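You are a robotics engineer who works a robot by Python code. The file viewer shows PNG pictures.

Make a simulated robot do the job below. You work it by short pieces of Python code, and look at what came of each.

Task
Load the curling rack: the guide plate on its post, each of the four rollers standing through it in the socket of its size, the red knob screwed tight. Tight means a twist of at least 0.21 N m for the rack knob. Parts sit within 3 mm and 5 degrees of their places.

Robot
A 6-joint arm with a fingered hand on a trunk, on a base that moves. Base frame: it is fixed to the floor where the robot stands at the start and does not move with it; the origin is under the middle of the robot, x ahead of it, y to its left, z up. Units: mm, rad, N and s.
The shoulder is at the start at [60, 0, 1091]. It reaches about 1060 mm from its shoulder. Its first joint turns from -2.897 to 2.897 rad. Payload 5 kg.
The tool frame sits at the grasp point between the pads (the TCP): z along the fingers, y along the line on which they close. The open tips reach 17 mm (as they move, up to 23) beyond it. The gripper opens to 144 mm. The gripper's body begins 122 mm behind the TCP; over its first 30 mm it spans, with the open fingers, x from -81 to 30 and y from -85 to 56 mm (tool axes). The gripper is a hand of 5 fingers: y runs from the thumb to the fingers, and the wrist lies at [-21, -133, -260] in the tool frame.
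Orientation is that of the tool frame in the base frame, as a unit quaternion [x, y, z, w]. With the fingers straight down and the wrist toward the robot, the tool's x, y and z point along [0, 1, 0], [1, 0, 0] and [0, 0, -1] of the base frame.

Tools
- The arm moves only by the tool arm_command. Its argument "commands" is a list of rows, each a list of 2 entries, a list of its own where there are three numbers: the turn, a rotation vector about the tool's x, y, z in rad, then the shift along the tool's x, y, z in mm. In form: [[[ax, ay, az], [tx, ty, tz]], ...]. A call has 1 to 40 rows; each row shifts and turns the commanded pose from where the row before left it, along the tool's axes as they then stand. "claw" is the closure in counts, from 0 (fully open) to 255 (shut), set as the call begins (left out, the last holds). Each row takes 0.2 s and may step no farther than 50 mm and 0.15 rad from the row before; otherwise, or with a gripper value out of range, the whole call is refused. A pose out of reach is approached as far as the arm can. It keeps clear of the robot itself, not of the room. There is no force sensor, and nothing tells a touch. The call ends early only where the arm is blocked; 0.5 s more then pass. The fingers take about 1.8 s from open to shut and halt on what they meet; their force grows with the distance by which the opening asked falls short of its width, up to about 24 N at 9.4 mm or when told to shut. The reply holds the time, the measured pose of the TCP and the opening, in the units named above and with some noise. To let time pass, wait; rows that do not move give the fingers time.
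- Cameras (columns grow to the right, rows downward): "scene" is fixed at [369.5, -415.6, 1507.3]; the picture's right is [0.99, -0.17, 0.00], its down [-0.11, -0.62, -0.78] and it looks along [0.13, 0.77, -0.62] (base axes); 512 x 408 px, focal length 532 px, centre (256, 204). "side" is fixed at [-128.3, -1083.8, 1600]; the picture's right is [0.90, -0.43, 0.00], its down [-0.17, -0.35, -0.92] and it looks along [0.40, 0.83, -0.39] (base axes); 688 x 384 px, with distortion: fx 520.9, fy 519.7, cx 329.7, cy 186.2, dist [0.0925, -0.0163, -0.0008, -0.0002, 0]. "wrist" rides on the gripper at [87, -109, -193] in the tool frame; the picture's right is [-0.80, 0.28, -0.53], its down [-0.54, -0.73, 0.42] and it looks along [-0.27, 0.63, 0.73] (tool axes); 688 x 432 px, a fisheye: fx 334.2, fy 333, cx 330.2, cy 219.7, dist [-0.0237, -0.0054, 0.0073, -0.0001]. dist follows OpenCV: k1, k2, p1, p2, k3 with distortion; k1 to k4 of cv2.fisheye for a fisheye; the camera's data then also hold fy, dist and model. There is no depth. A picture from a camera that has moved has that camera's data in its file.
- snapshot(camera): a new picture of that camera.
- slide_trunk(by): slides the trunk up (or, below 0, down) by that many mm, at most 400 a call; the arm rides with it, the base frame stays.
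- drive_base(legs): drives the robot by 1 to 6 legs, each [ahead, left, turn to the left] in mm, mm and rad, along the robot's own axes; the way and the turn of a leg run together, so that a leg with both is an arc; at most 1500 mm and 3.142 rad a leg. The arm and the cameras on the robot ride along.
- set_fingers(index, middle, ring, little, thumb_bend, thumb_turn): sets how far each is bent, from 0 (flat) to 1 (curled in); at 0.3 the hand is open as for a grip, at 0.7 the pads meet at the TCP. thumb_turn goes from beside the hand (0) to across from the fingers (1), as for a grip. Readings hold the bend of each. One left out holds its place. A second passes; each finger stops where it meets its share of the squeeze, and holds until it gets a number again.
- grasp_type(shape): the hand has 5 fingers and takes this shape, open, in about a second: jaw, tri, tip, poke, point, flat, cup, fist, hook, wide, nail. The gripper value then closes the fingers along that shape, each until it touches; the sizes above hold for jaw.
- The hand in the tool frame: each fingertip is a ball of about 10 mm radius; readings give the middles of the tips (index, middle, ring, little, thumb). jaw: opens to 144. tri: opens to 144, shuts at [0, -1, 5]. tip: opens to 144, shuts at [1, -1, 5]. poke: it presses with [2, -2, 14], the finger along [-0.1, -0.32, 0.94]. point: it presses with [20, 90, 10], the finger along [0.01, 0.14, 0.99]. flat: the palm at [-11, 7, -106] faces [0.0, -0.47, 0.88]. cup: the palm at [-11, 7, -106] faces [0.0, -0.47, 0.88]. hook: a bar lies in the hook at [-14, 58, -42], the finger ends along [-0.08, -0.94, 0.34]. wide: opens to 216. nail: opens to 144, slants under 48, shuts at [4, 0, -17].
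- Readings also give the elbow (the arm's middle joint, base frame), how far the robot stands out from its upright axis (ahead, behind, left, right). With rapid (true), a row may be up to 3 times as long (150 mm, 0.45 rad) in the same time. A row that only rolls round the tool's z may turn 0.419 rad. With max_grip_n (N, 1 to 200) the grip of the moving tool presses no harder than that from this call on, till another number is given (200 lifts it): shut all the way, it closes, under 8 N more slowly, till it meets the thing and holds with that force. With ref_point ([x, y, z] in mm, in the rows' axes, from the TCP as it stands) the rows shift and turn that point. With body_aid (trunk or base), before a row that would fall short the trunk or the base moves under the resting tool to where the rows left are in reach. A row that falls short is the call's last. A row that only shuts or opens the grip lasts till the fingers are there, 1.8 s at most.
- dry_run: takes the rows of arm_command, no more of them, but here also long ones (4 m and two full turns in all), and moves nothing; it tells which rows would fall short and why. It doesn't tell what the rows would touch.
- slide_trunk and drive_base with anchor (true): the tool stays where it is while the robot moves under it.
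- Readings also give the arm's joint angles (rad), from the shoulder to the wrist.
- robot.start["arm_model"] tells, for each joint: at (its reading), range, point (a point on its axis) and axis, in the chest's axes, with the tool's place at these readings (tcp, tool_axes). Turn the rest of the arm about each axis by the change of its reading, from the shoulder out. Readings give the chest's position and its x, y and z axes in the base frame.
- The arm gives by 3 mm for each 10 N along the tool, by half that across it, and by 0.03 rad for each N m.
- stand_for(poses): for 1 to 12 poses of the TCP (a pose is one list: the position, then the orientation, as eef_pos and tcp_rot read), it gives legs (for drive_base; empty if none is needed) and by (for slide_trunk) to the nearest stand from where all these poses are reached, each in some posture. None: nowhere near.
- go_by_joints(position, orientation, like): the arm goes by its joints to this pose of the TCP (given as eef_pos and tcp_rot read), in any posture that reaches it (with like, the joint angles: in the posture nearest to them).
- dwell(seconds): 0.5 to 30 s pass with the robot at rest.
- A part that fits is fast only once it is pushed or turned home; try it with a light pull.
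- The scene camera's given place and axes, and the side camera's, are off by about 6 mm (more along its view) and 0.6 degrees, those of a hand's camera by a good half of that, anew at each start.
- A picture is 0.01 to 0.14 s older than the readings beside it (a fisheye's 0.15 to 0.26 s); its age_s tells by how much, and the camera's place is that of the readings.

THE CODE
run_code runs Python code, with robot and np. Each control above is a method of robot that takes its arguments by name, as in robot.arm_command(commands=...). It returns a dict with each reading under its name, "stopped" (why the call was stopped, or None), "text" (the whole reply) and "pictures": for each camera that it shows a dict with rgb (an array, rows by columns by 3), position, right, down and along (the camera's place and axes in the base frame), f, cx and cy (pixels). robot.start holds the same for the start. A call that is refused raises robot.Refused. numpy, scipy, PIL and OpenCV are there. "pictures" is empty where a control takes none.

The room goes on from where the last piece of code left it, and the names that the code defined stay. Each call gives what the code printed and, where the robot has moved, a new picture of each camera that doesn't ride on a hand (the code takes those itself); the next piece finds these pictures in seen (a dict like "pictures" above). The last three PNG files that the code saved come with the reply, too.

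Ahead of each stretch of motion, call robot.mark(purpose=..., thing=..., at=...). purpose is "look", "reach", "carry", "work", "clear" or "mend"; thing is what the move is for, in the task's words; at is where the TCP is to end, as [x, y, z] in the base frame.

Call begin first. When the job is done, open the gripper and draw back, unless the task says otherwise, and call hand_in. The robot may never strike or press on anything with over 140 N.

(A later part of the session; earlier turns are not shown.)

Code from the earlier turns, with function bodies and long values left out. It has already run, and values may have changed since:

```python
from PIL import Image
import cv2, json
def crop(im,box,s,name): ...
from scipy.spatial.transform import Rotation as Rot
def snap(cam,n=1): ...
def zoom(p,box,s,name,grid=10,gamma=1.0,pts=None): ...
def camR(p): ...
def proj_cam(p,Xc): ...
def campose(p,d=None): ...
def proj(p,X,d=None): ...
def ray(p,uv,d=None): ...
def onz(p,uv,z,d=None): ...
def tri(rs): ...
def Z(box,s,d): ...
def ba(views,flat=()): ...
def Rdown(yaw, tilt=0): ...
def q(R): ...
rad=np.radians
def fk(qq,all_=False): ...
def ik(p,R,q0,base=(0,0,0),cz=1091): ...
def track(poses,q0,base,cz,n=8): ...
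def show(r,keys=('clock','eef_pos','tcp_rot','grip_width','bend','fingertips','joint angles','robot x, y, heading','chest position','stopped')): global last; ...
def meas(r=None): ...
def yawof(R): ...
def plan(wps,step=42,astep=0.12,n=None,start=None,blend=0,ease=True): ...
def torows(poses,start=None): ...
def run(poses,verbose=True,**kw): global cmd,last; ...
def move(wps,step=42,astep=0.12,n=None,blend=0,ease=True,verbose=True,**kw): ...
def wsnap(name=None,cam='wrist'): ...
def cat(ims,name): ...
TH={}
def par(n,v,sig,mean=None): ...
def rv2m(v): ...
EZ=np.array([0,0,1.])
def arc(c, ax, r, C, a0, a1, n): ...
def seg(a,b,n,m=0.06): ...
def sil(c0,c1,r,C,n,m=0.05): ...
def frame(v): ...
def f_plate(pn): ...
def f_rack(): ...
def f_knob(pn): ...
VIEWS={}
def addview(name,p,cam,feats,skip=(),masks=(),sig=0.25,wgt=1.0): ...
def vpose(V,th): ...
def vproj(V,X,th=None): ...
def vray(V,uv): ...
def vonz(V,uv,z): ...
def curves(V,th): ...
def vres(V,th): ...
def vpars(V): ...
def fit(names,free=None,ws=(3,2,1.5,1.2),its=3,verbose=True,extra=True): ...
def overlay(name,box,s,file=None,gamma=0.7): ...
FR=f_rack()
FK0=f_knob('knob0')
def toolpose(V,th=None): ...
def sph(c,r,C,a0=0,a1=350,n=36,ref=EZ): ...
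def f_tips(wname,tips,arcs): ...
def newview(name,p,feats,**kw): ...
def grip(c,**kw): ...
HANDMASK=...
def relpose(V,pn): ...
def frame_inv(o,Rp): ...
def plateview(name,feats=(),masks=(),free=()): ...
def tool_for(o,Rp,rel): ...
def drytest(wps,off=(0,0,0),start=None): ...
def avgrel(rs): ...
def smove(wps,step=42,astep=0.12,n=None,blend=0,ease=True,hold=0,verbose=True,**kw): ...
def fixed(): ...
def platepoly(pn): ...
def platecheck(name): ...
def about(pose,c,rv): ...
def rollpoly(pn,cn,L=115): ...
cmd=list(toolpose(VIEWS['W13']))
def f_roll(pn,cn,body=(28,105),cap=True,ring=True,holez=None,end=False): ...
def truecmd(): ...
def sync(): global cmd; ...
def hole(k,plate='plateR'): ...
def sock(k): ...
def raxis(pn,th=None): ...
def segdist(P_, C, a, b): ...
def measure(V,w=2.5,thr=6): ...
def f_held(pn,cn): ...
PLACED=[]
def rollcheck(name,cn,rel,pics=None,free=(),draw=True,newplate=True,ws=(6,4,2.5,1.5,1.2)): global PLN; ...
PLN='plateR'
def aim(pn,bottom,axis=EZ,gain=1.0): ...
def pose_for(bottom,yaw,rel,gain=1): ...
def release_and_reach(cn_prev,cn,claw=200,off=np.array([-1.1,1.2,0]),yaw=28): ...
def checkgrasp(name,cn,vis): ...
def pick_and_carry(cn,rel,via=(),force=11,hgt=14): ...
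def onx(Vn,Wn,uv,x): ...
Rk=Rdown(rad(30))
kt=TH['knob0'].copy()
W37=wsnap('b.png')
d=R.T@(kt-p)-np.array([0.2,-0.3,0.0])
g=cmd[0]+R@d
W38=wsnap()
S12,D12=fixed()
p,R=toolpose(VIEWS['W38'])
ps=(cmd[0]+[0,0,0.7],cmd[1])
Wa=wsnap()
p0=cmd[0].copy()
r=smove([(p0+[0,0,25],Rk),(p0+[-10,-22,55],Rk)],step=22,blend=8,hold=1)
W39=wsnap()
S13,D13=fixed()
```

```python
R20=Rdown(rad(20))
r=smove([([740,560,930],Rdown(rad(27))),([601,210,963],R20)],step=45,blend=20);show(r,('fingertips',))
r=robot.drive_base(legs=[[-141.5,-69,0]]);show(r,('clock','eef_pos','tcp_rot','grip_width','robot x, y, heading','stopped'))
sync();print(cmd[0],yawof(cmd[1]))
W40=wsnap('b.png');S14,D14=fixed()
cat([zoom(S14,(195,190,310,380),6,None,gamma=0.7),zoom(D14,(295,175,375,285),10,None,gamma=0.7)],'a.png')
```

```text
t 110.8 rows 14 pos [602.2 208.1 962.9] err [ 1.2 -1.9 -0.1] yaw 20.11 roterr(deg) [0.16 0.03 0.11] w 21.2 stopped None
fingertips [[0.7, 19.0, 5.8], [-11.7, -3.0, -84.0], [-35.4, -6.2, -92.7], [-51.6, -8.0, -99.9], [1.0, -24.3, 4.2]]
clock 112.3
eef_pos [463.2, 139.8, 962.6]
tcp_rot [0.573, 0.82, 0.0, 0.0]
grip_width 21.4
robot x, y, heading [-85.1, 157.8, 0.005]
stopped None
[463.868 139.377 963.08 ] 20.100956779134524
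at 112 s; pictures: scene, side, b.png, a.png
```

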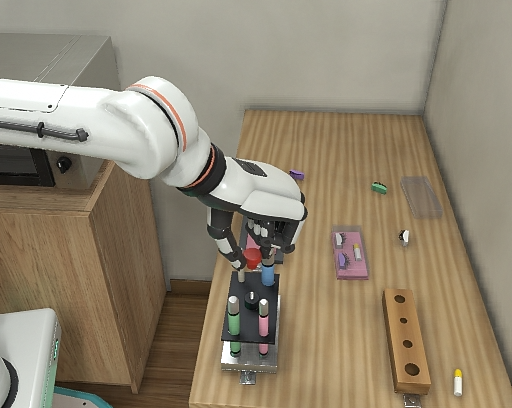

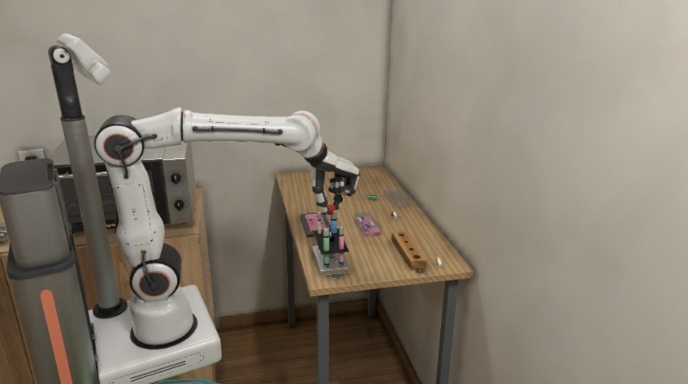

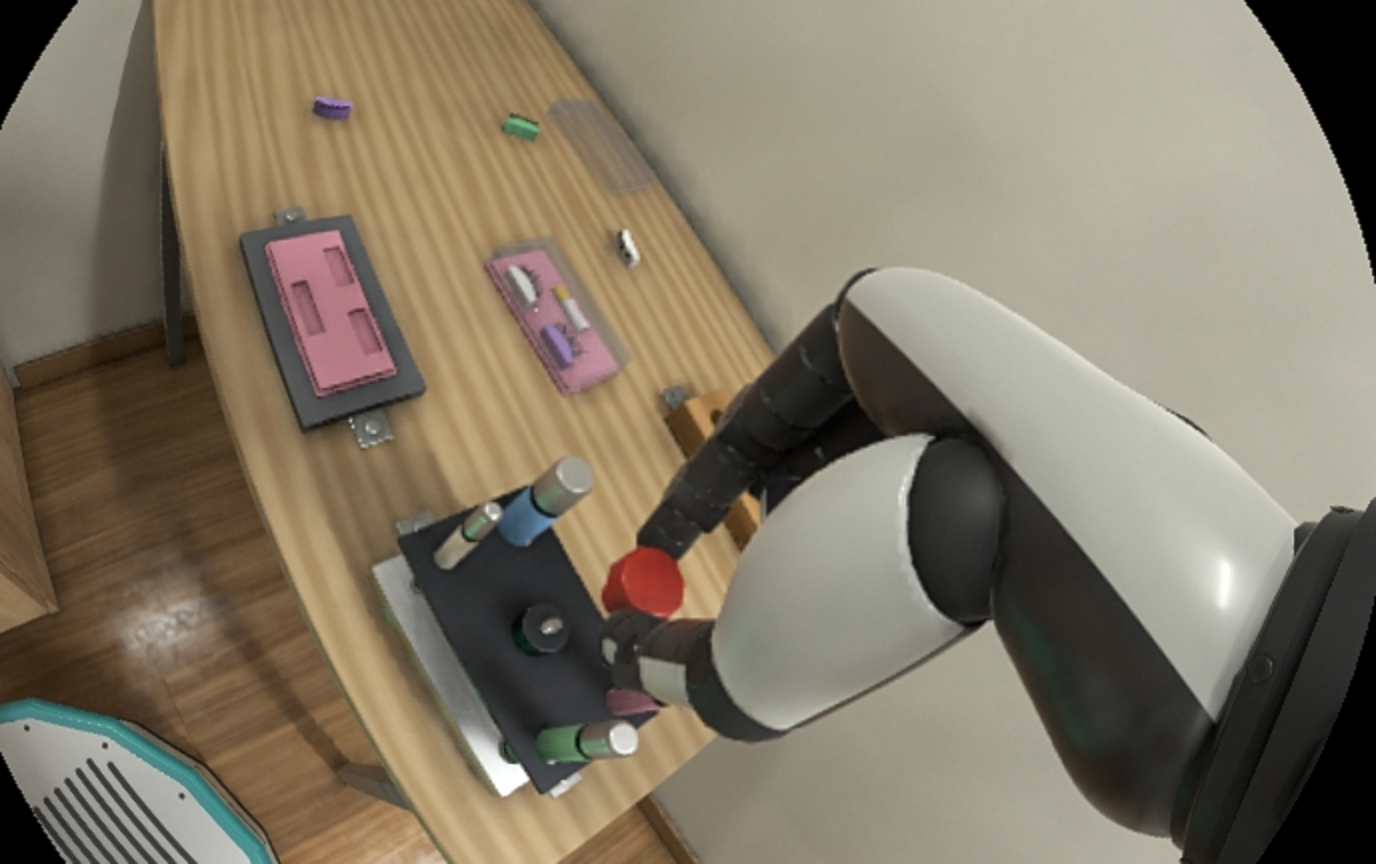

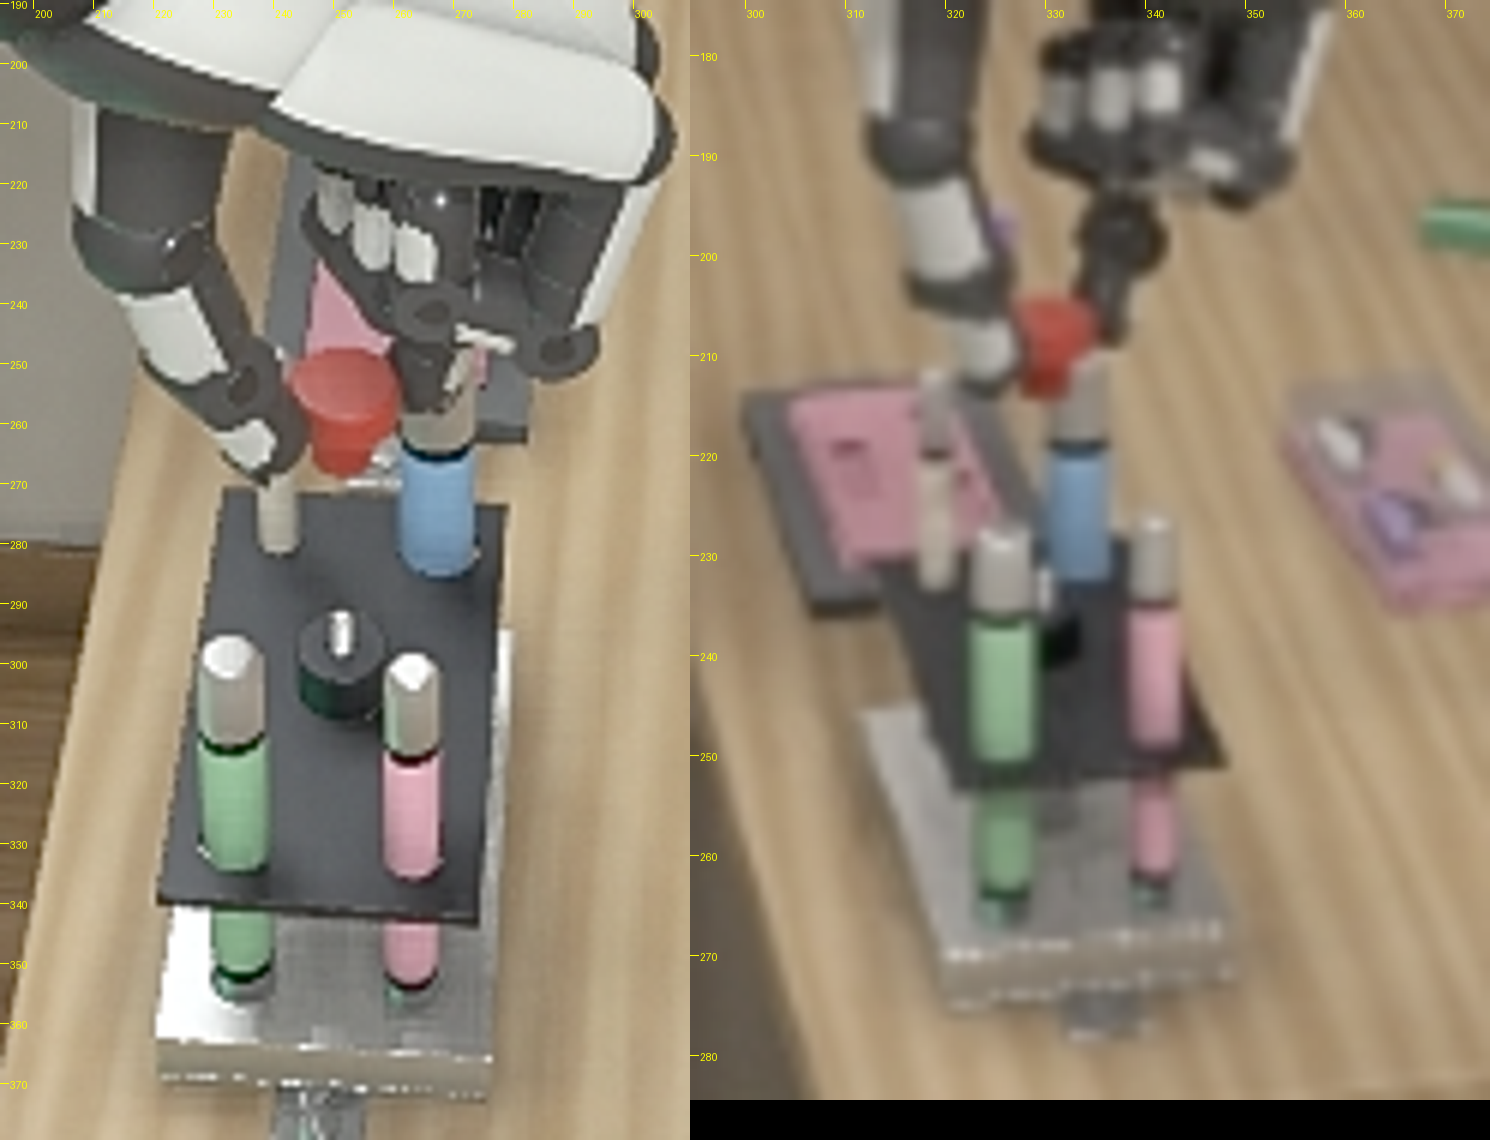

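```python
def topview(V,c,ax=EZ,R_=18,s=20):
    e1=np.array([1.,0,0]);e1-=ax*(e1@ax);e1/=np.linalg.norm(e1);e2=np.cross(ax,e1)
    g=np.arange(-R_,R_,1/s);X_,Y_=np.meshgrid(g,-g);P_=c+X_[...,None]*e1+Y_[...,None]*e2
    u=vproj(V,P_.reshape(-1,3)).reshape(*X_.shape,2).astype(np.float32)
    return cv2.remap(V['p']['rgb'],u[...,0],u[...,1],cv2.INTER_CUBIC)
ims=[Image.fromarray(topview(VIEWS[n],kt,s=12)) for n in('W2','W3','W37','W38')]
cat(ims,'b.png')
def f_knob2(pn):
    def g(th,C,st):
        o,ax=raxis(pn,th); r,h,nr,H=th['kdim']
        out=[('kt',arc(o,ax,r,C,95,265,18)),('kb',arc(o-h*ax,ax,r,C,-85,85,18))]+[('ks',s) for s in sil(o-h*ax,o,r,C,3,0.2)]
        out.append(('kf',arc(o,ax,r-0.3,C,-70,70,12)))
        out.append(('kn',arc(o-H*ax,ax,nr,C,-65,65,10)))
        return out
    return g,[pn,'kdim']
def f_studtip():
    def g(th,C,st):
        o=th['rack'][:3];z=th['studz'][0];r=th['rdim'][5]
        return [('stq',s) for s in sil(np.r_[o[:2],872],np.r_[o[:2],z-1],r,C,4,0.1)]+[('stt',arc(np.r_[o[:2],z],EZ,r-0.4,C,120,240,6))]
    return g,['studz']
par('studz',[878.5],3);FST=f_studtip()
KM=[[(357,315),(362,285),(400,240),(520,200),(688,250),(688,432),(380,372),(342,355),(306,342),(297,320),(302,307),(318,303),(335,310),(357,306)]]
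FROL=[f_roll(a,b,body=(28,62)) for a,b in PLACED]
def knobcheck(name,krel,pics=None,free=(),ws=(4,2.5,1.5,1.2),stud=True,tilt=.05,skipn=False,draw=True):
    W,(S,D)=pics or (wsnap(),fixed()); pn='kn_'+name; par(pn,np.zeros(5),1); F=f_knob2(pn); FP=f_plate(PLN)
    ex=[FST] if stud else []
    newview(name,W,[F,FP,FR]+FROL+ex,masks=KM,skip=['bore','stud','post','rs','re1','ph','kf']+([] if stud else ['hub']))
    p,R=toolpose(VIEWS[name]); ax=R@krel[1]; t=np.cross(EZ,ax); par(pn,np.r_[p+R@krel[0],t[:2]],[3,3,3,tilt,tilt])
    addview('S'+name,S,'scene',[F]+ex,skip=['kf'])
    addview('D'+name,D,'side',[F],skip=['kf'],sig=0.5)
    for n in(name,'S'+name,'D'+name): VIEWS[n]['occ3']=dict(plate=PLN,rollers=PLACED,hubh=14)
    for n in('S'+name,'D'+name): VIEWS[n]['occ']=[((lambda V:cv2.convexHull(vproj(V,np.vstack([sph(p+R@np.array(c,float),11,vpose(V,TH)[1]) for c in((0,-24,4),(0,-35,-22))])).astype(np.float32))[:,0]),['k'],0.5)]
    fr=['v_'+name,pn]+list(free)
    fit([name,'S'+name,'D'+name],free=fr,ws=ws,verbose=fr,extra=False)
    p,R=toolpose(VIEWS[name]);o,ax=raxis(pn);krel=(R.T@(o-p),R.T@ax);bot=o-ax*TH['kdim'][3]
    print('tool',p,'tool-cmd',p-cmd[0],np.degrees(Rot.from_matrix(R@cmd[1].T).as_rotvec()),'rel',krel);print('bottom-stud xy',(bot-TH['rack'][:3])[:2],'bottom z',bot[2],'top z',o[2])
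    if draw:
        c=vproj(VIEWS['S'+name],o)[0].astype(int); c2=vproj(VIEWS['D'+name],o)[0].astype(int)
        cat([overlay(name,(245,235,365,345),7),overlay('S'+name,(c[0]-25,c[1]-20,c[0]+25,c[1]+50),11),overlay('D'+name,(c2[0]-15,c2[1]-15,c2[0]+15,c2[1]+35),15)],'a.png')
    return krel
krel=knobcheck('W40',(np.array([0.7,-1.5,-0.5]),np.array([0,0,-1.])),pics=(W40,(S14,D14)),free=['studz'])
```

```text
W40 n 347 med|r| 0.22; SW40 n 50 med|r| 0.72; DW40 n 34 med|r| 0.22; 
kn_W40 [457.981 138.731 965.02    0.009   0.041] +- [0.282 0.175 0.245 0.015 0.02 ]
studz [881.439] +- [0.347]
v_W40 [ 0.248  1.007 -2.595 -0.002 -0.    -0.001] +- [0.305 0.312 0.232 0.001 0.001 0.001]
tool [459.379 137.681 964.775] tool-cmd [-4.489 -1.696  1.696] [-0.115  0.121 -0.177] rel (array([ 1.463, -0.956, -0.247]), array([-0.024,  0.035, -0.999]))
bottom-stud xy [-1.897 -0.586] bottom z 940.5461306896672 top z 965.0205290440084
at 112 s; pictures: b.png, a.png
```

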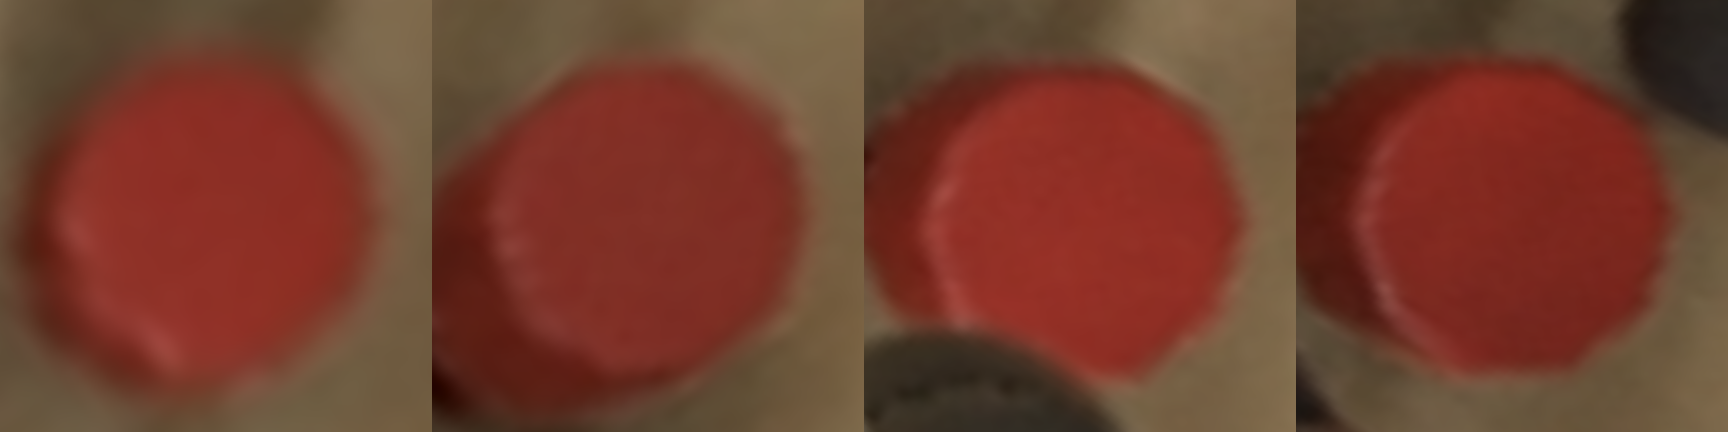

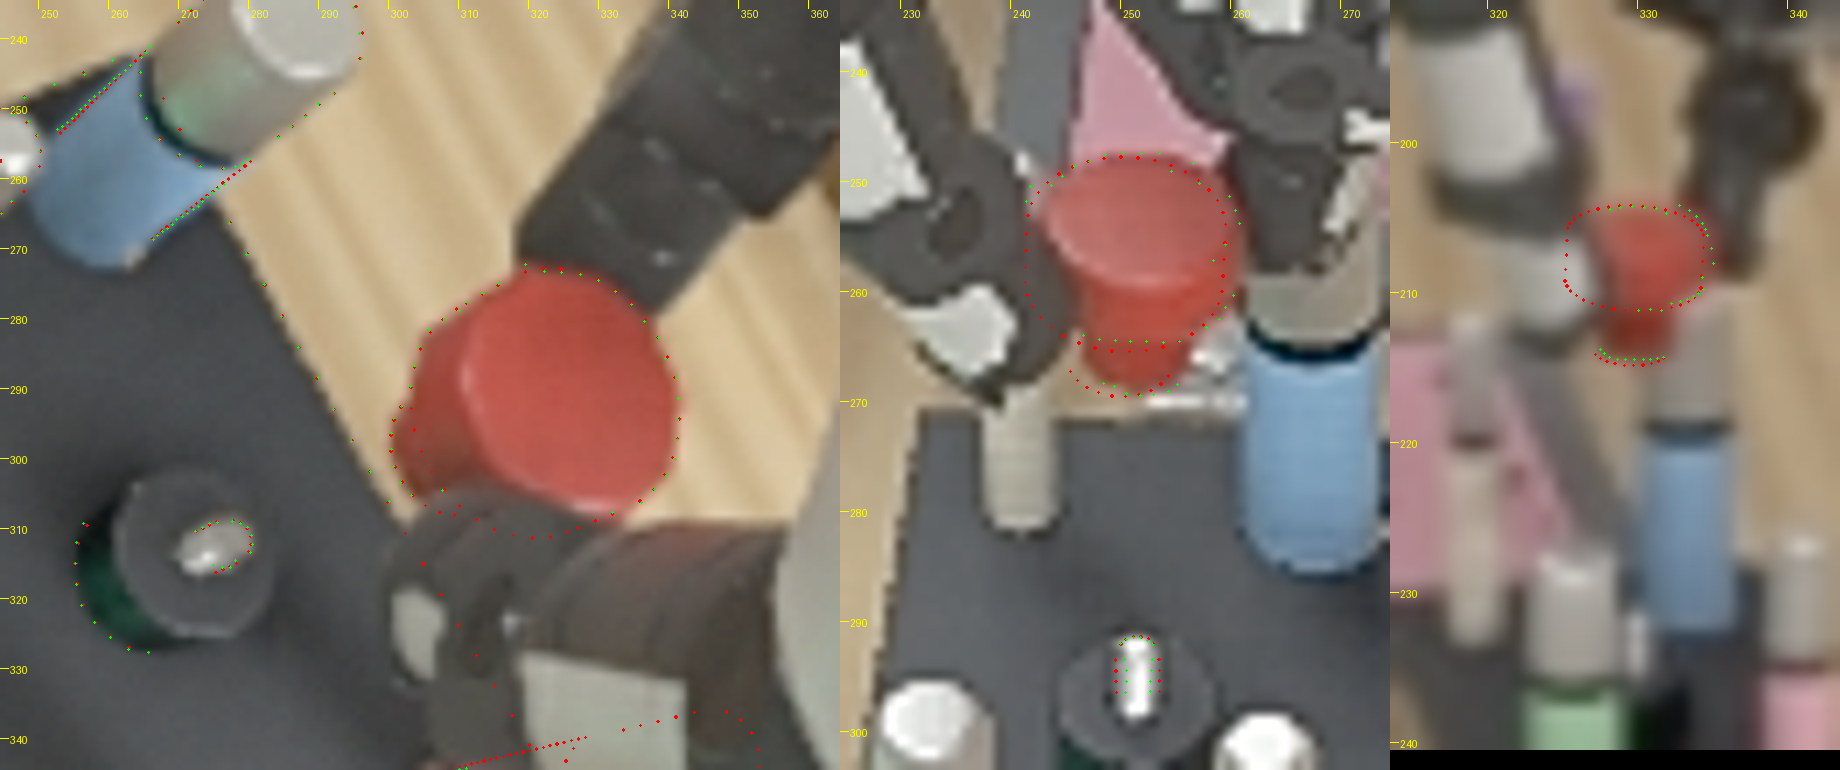

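```python
ro=TH['rack'][:3].copy();krel=(np.array([1.0,-1.2,-0.4]),np.array([0,0,-1.]))
pt=np.r_[ro[:2],881.4+6+24.3]-R20@krel[0]-[-0.7,0.8,0]
print(pt)
r=smove([(np.r_[pt[:2],945],R20),(pt,R20)],step=18,blend=4,hold=2);print(r['fingertips'])
krel=knobcheck('W41',krel)
Image.fromarray(VIEWS['W41']['p']['rgb']).crop((200,130,480,400)).resize((1120,1080),Image.BICUBIC).save('b.png')
```

```text
[461.033 138.199 911.3  ]
t 114.4 rows 7 pos [461.3 138.1 910.2] err [ 0.3 -0.1 -1.1] yaw 20.11 roterr(deg) [ 0.09 -0.07  0.11] w 21.4 stopped None
[[0.7, 19.0, 5.8], [-11.7, -3.0, -84.0], [-35.4, -6.2, -92.7], [-51.6, -8.0, -99.9], [1.0, -24.3, 4.2]]
W41 n 291 med|r| 0.19; SW41 n 44 med|r| 0.25; DW41 n 27 med|r| 0.19; 
kn_W41 [457.896 139.689 911.822   0.014   0.027] +- [0.242 0.193 0.231 0.018 0.02 ]
v_W41 [ 1.428  0.231 -2.269 -0.001  0.002 -0.001] +- [0.272 0.277 0.197 0.001 0.001 0.001]
tool [459.005 138.539 912.258] tool-cmd [-2.027  0.339  0.958] [-0.208 -0.03   0.013] rel (array([ 1.462, -0.649,  0.431]), array([-0.026,  0.019, -0.999]))
bottom-stud xy [-1.618  0.502] bottom z 887.3366268379925 top z 911.8219272253781
at 114 s; pictures: scene, side, a.png, b.png
```

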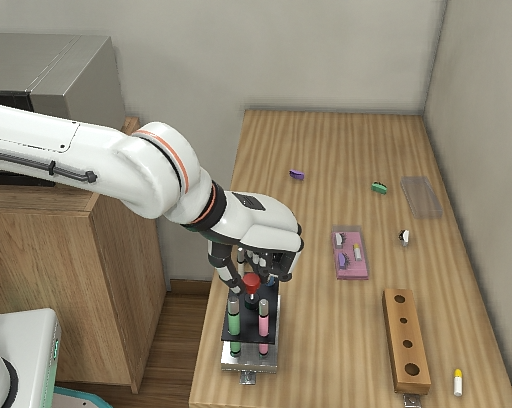

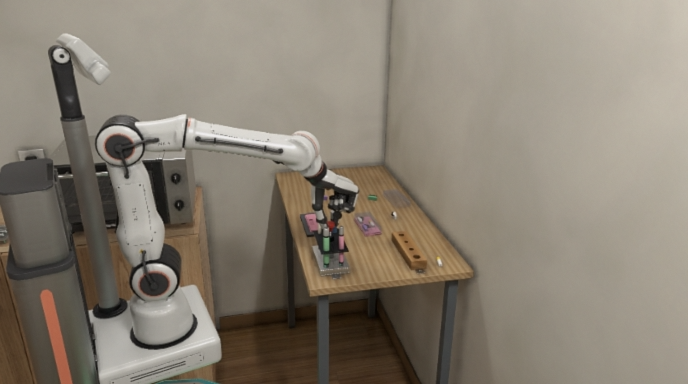

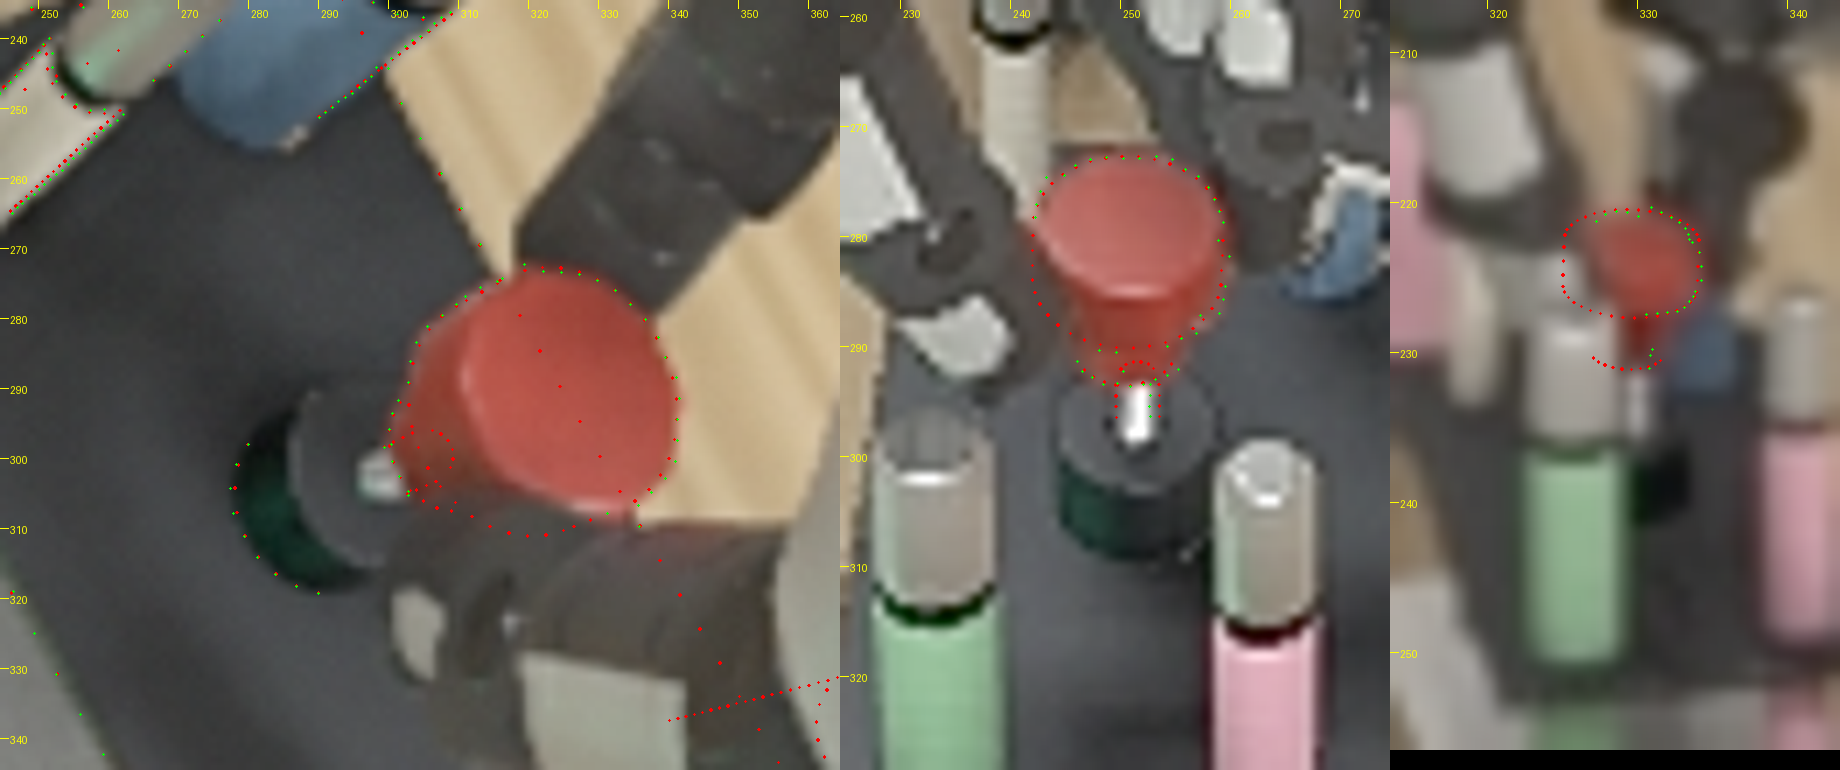

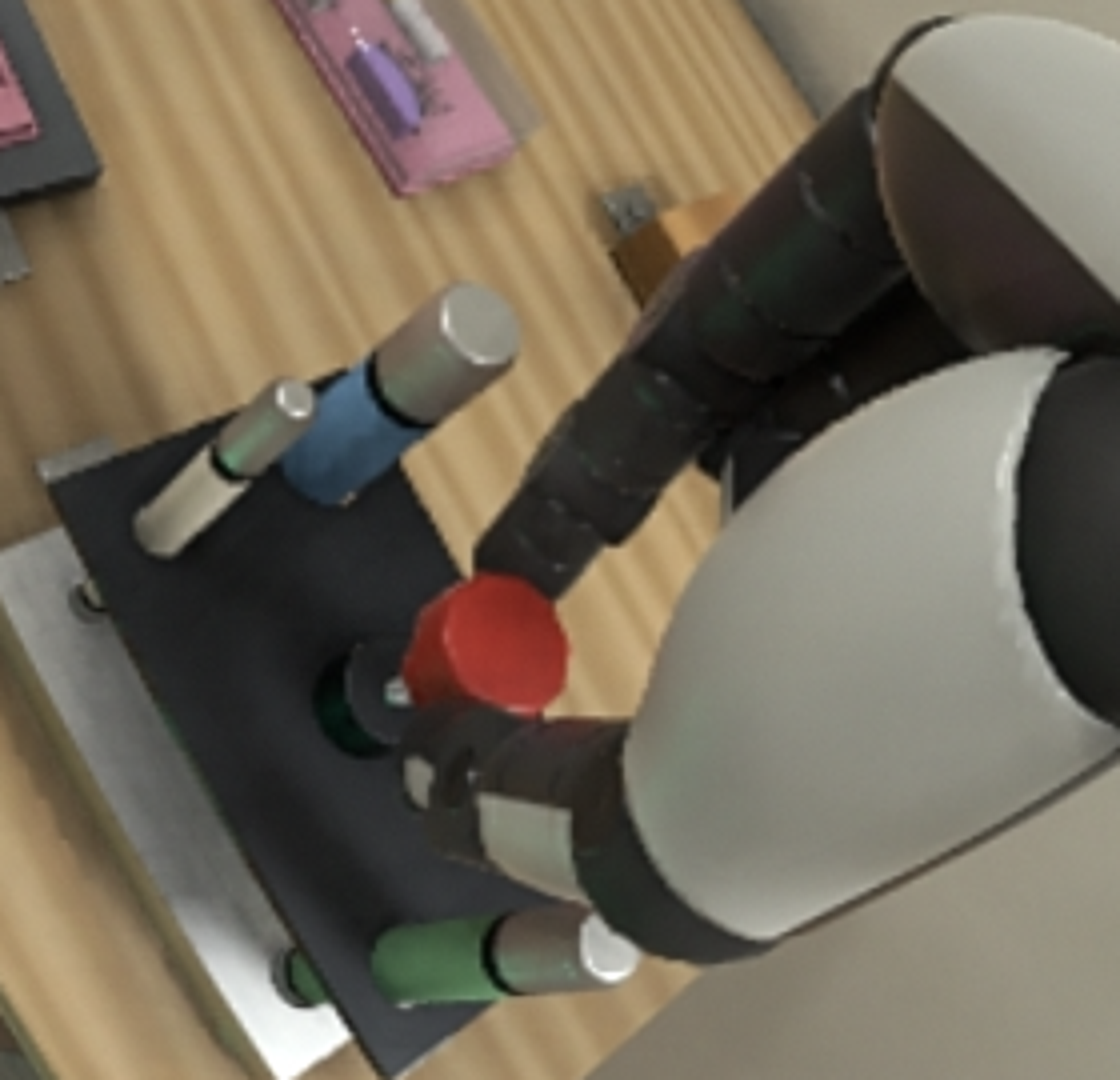

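```python
STUD=np.array([458.87,139.7])
def aimk(pn,bottom,gain=0.6):
    o,ax=raxis(pn); Q=rv2m(np.cross(ax,EZ)*gain); b=o-ax*TH['kdim'][3]
    return np.array(bottom,float)+Q@(cmd[0]-b),Q@cmd[1]
ps=aimk('kn_W41',np.r_[STUD,882.6])
r=smove([ps],n=2,hold=2);print(r['fingertips'])
krel=knobcheck('W42',krel,ws=(3,2,1.5,1.2))
```

```text
t 115.3 rows 4 pos [462.6 139.3 907.9] err [0.3 1.2 1.3] yaw 20.21 roterr(deg) [0.21 0.13 0.2 ] w 21.4 stopped None
[[0.7, 19.0, 5.8], [-11.7, -3.0, -84.0], [-35.4, -6.2, -92.7], [-51.6, -8.0, -99.9], [1.0, -24.3, 4.2]]
W42 n 273 med|r| 0.22; SW42 n 52 med|r| 0.22; DW42 n 28 med|r| 0.18; 
kn_W42 [459.691 140.775 906.853   0.021   0.037] +- [0.251 0.19  0.211 0.017 0.021]
v_W42 [-1.328 -0.89  -1.405 -0.    -0.    -0.   ] +- [0.266 0.277 0.204 0.001 0.001 0.001]
tool [460.821 139.733 906.867] tool-cmd [-1.454  1.664  0.232] [0.214 0.104 0.087] rel (array([ 1.367, -0.704, -0.006]), array([-0.042,  0.039, -0.998]))
bottom-stud xy [-0.08  1.76] bottom z 882.3784346530169 top z 906.8525733984354
at 115 s; pictures: scene, side, a.png
```

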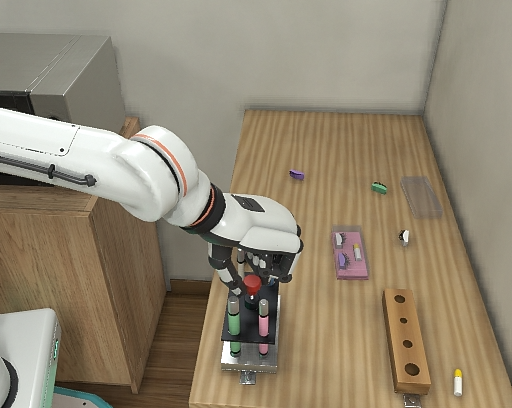

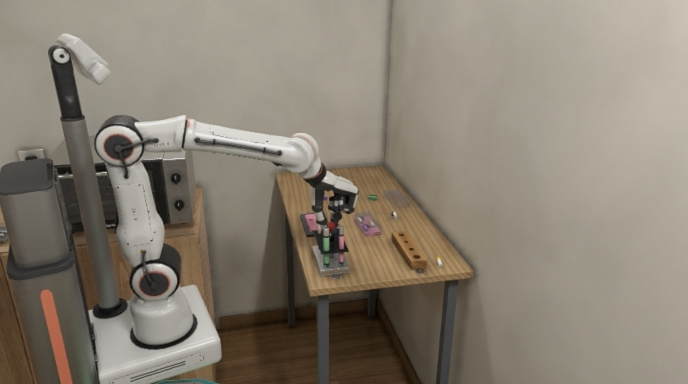

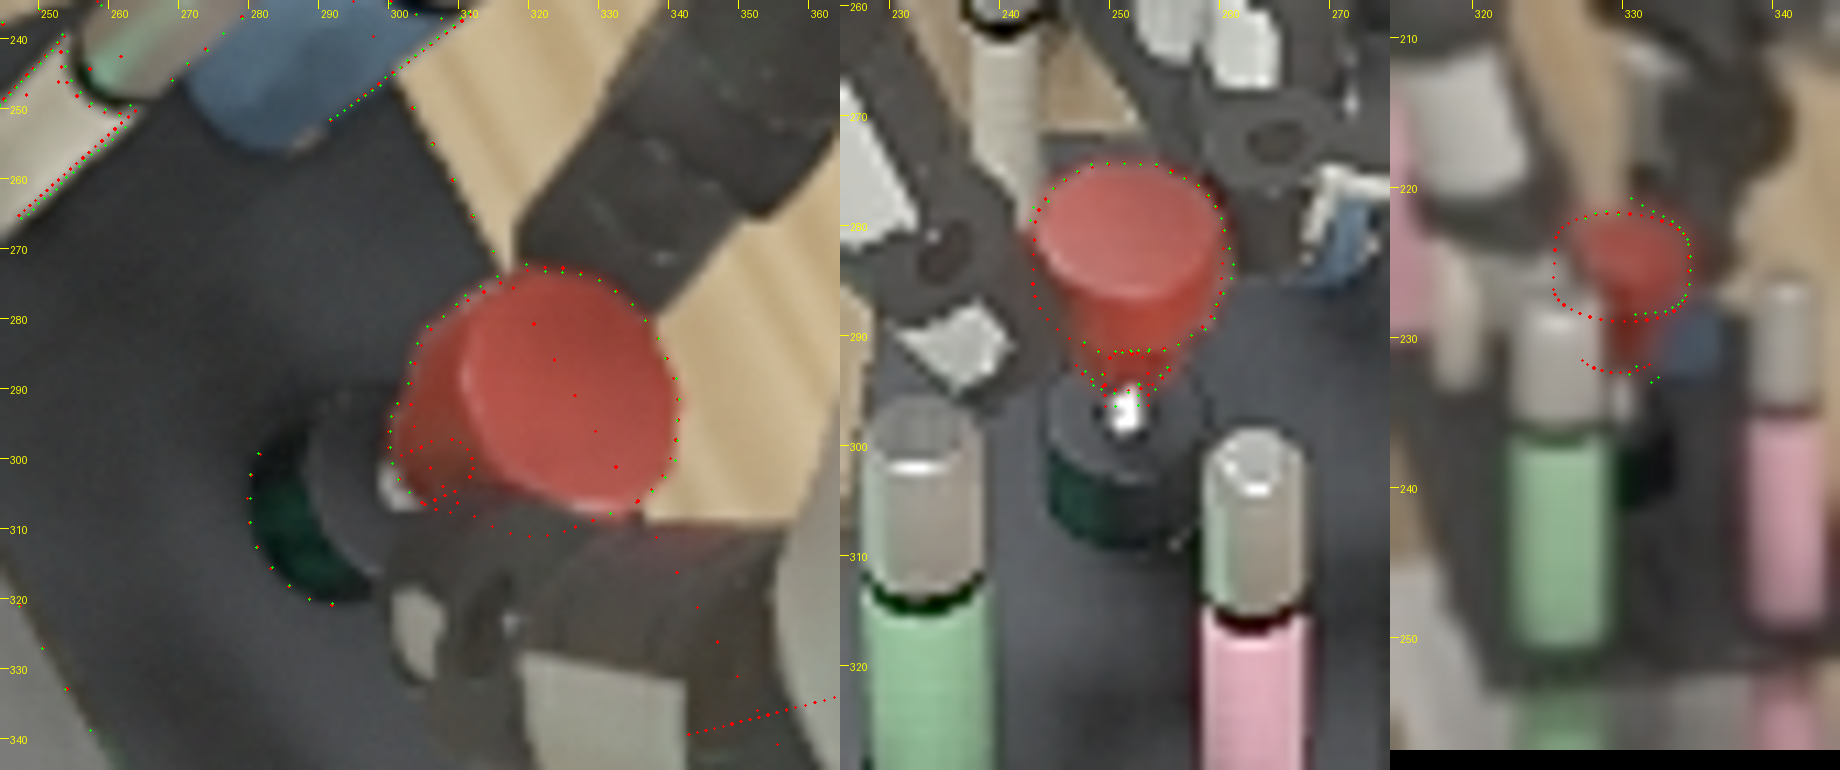

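```python
p0=cmd[0]+[-0.3,-1.3,0];R0=cmd[1]
r=run([(p0+[0,0,-d],R0) for d in(0,1.5,3.2,3.2,3.2)]);print(r['fingertips'])
krel=knobcheck('W43',krel,ws=(3,2,1.5,1.2),stud=False)
```

```text
t 116.5 rows 5 pos [460.4 136.8 903.2] err [-1.6  0.  -0.2] yaw 20.21 roterr(deg) [0.21 0.13 0.2 ] w 21.4 stopped None
[[0.7, 19.0, 5.8], [-11.7, -3.0, -84.0], [-35.4, -6.2, -92.7], [-51.6, -8.0, -99.9], [1.0, -24.3, 4.2]]
W43 n 255 med|r| 0.21; SW43 n 43 med|r| 0.11; DW43 n 28 med|r| 0.10; 
kn_W43 [458.856 139.745 903.12    0.014   0.014] +- [0.244 0.185 0.211 0.017 0.024]
v_W43 [-0.476  0.111 -0.802 -0.001  0.001 -0.   ] +- [0.27  0.277 0.195 0.001 0.001 0.001]
tool [459.922 138.541 903.531] tool-cmd [-2.053  1.772  0.096] [0.263 0.146 0.037] rel (array([ 1.5  , -0.594,  0.392]), array([-0.026,  0.02 , -0.999]))
bottom-stud xy [-0.355  0.549] bottom z 878.6288736960925 top z 903.1204816729894
at 117 s; pictures: scene, side, a.png
```

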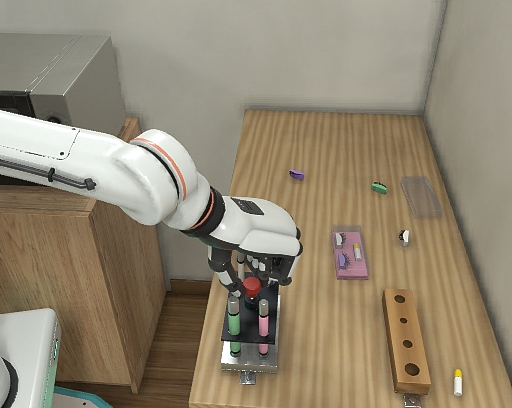

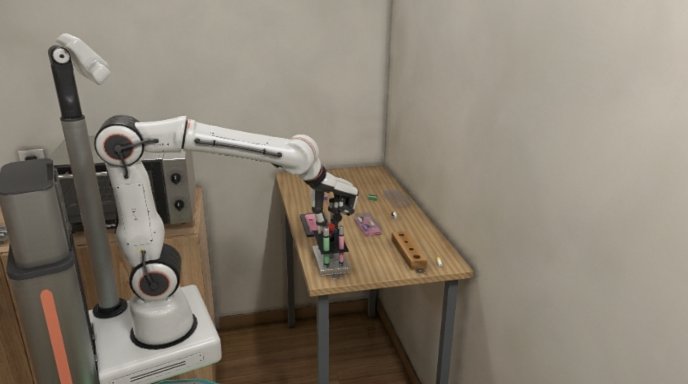

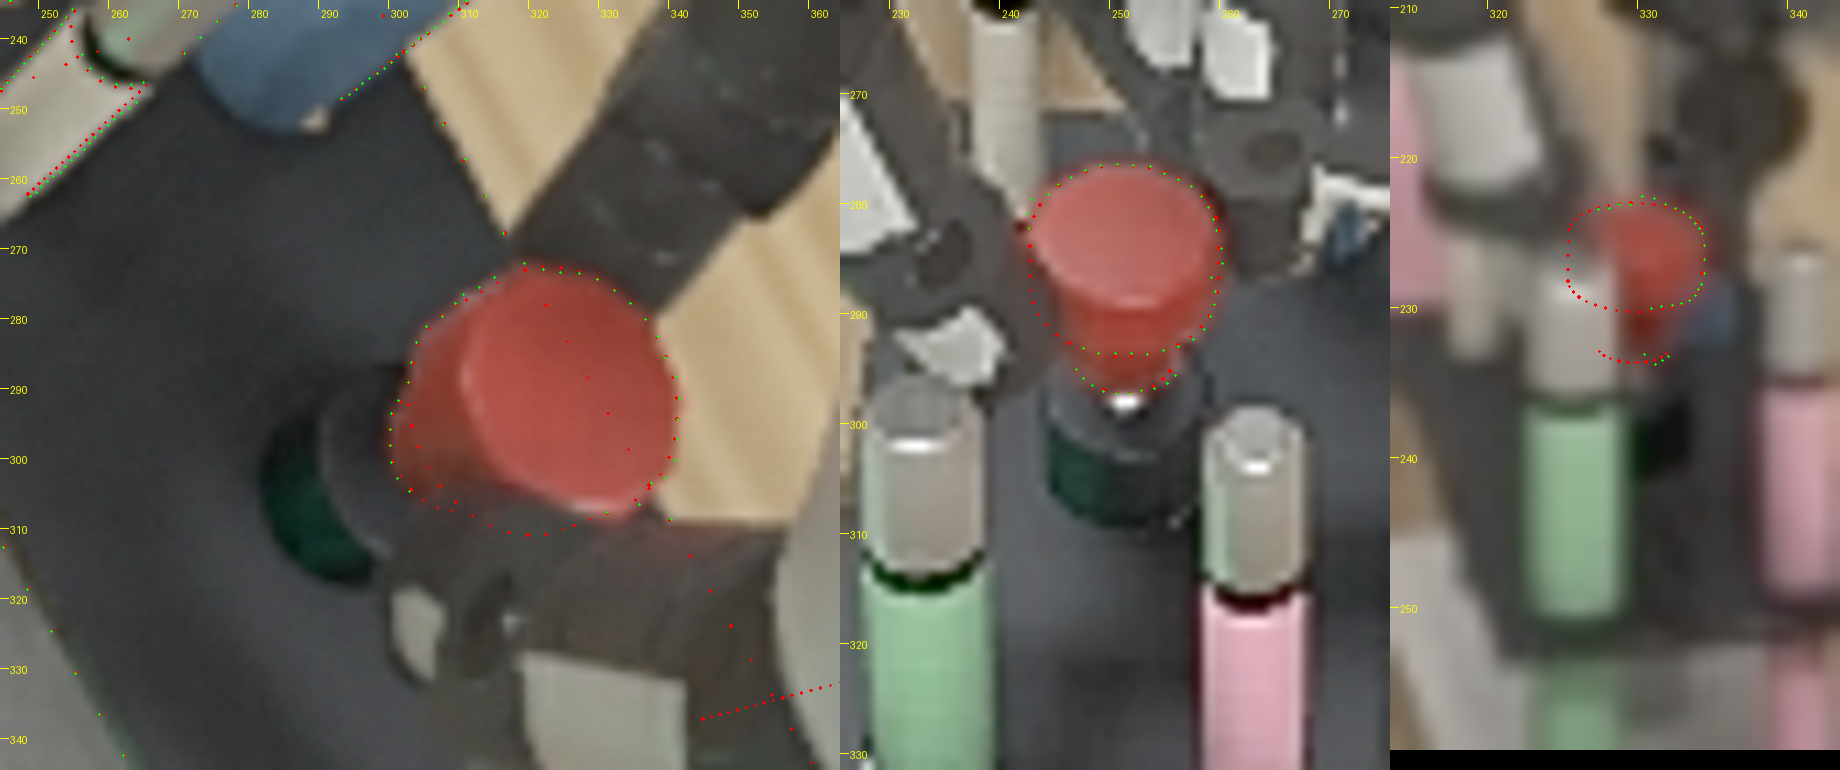

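```python
p0=cmd[0].copy();R0=cmd[1]
r=run([(p0+[0,0,-d],R0) for d in(1.5,3.0,3.0,3.0)]);print(r['fingertips'])
krel=knobcheck('W44',krel,ws=(3,2,1.5,1.2),stud=False)
```

```text
t 117.4 rows 4 pos [461.4 136.5 900. ] err [-0.6 -0.3 -0.4] yaw 20.21 roterr(deg) [0.37 0.15 0.21] w 21.4 stopped None
[[0.7, 19.0, 5.8], [-11.7, -3.0, -84.0], [-35.4, -6.2, -92.7], [-51.6, -8.0, -99.9], [1.0, -24.3, 4.2]]
W44 n 269 med|r| 0.21; SW44 n 43 med|r| 0.18; DW44 n 29 med|r| 0.12; 
kn_W44 [459.142 139.471 899.556   0.021   0.003] +- [0.246 0.177 0.211 0.018 0.024]
v_W44 [-0.301 -1.453 -1.182 -0.    -0.     0.   ] +- [0.262 0.263 0.186 0.001 0.001 0.001]
tool [460.169 138.146 900.153] tool-cmd [-1.806  1.377 -0.282] [0.259 0.154 0.006] rel (array([ 1.601, -0.519,  0.578]), array([-0.029,  0.007, -1.   ]))
bottom-stud xy [0.207 0.468] bottom z 875.0657632581316 top z 899.5563549529621
at 117 s; pictures: scene, side, a.png
```

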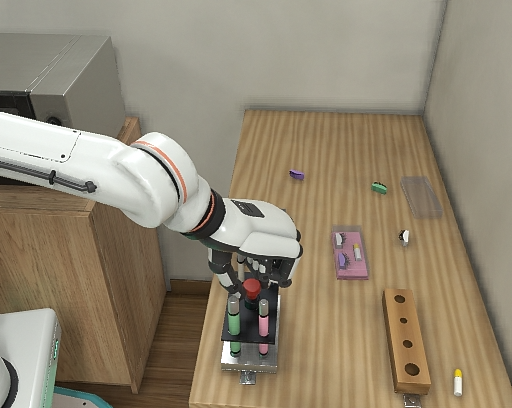

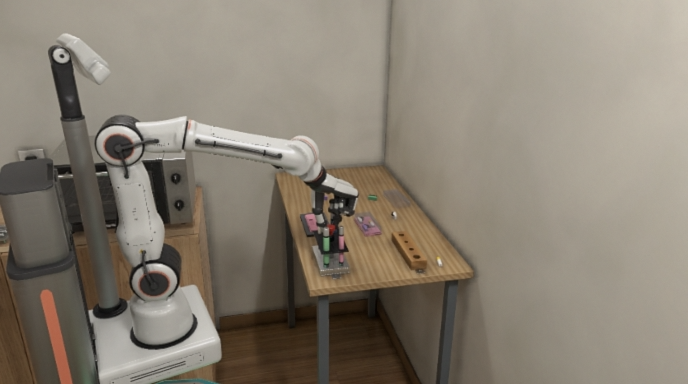

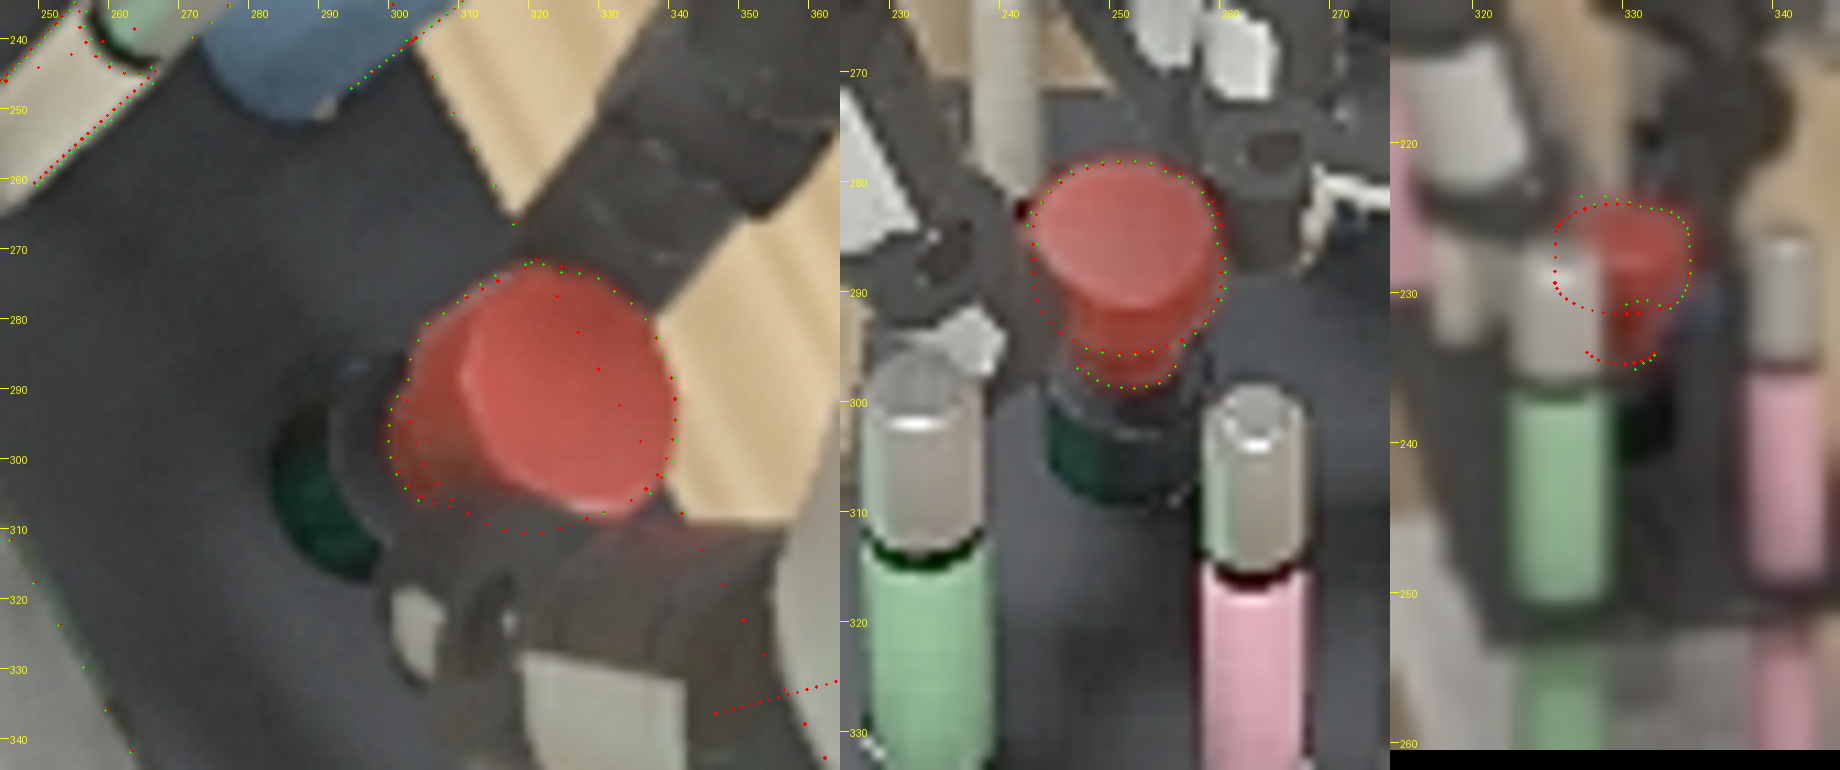

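```python
p0=cmd[0].copy();R0=cmd[1]
r=run([(p0+[0,0,-d],R0) for d in(1.5,3.0,3.0,3.0)]);print(r['fingertips'])
krel=knobcheck('W45',krel,ws=(3,2,1.5,1.2),stud=False)
```

```text
t 118.3 rows 4 pos [461.3 137.1 899.7] err [-0.7  0.3  2.3] yaw 20.21 roterr(deg) [0.37 0.15 0.21] w 21.5 stopped None
[[0.7, 19.0, 5.8], [-11.7, -3.0, -84.0], [-35.4, -6.2, -92.7], [-51.6, -8.0, -99.9], [1.0, -24.3, 4.2]]
W45 n 261 med|r| 0.19; SW45 n 39 med|r| 0.23; DW45 n 26 med|r| 0.14; 
kn_W45 [458.762 139.53  898.39    0.037  -0.018] +- [0.243 0.184 0.213 0.017 0.026]
v_W45 [-0.864 -0.55  -1.14   0.     0.    -0.001] +- [0.255 0.264 0.185 0.001 0.001 0.001]
tool [460.761 138.426 898.488] tool-cmd [-1.214  1.657  1.053] [0.257 0.174 0.097] rel (array([ 1.724, -1.499,  0.067]), array([-0.037, -0.019, -0.999]))
bottom-stud xy [0.333 0.911] bottom z 873.9147961396558 top z 898.3903876760688
at 118 s; pictures: scene, side, a.png
```

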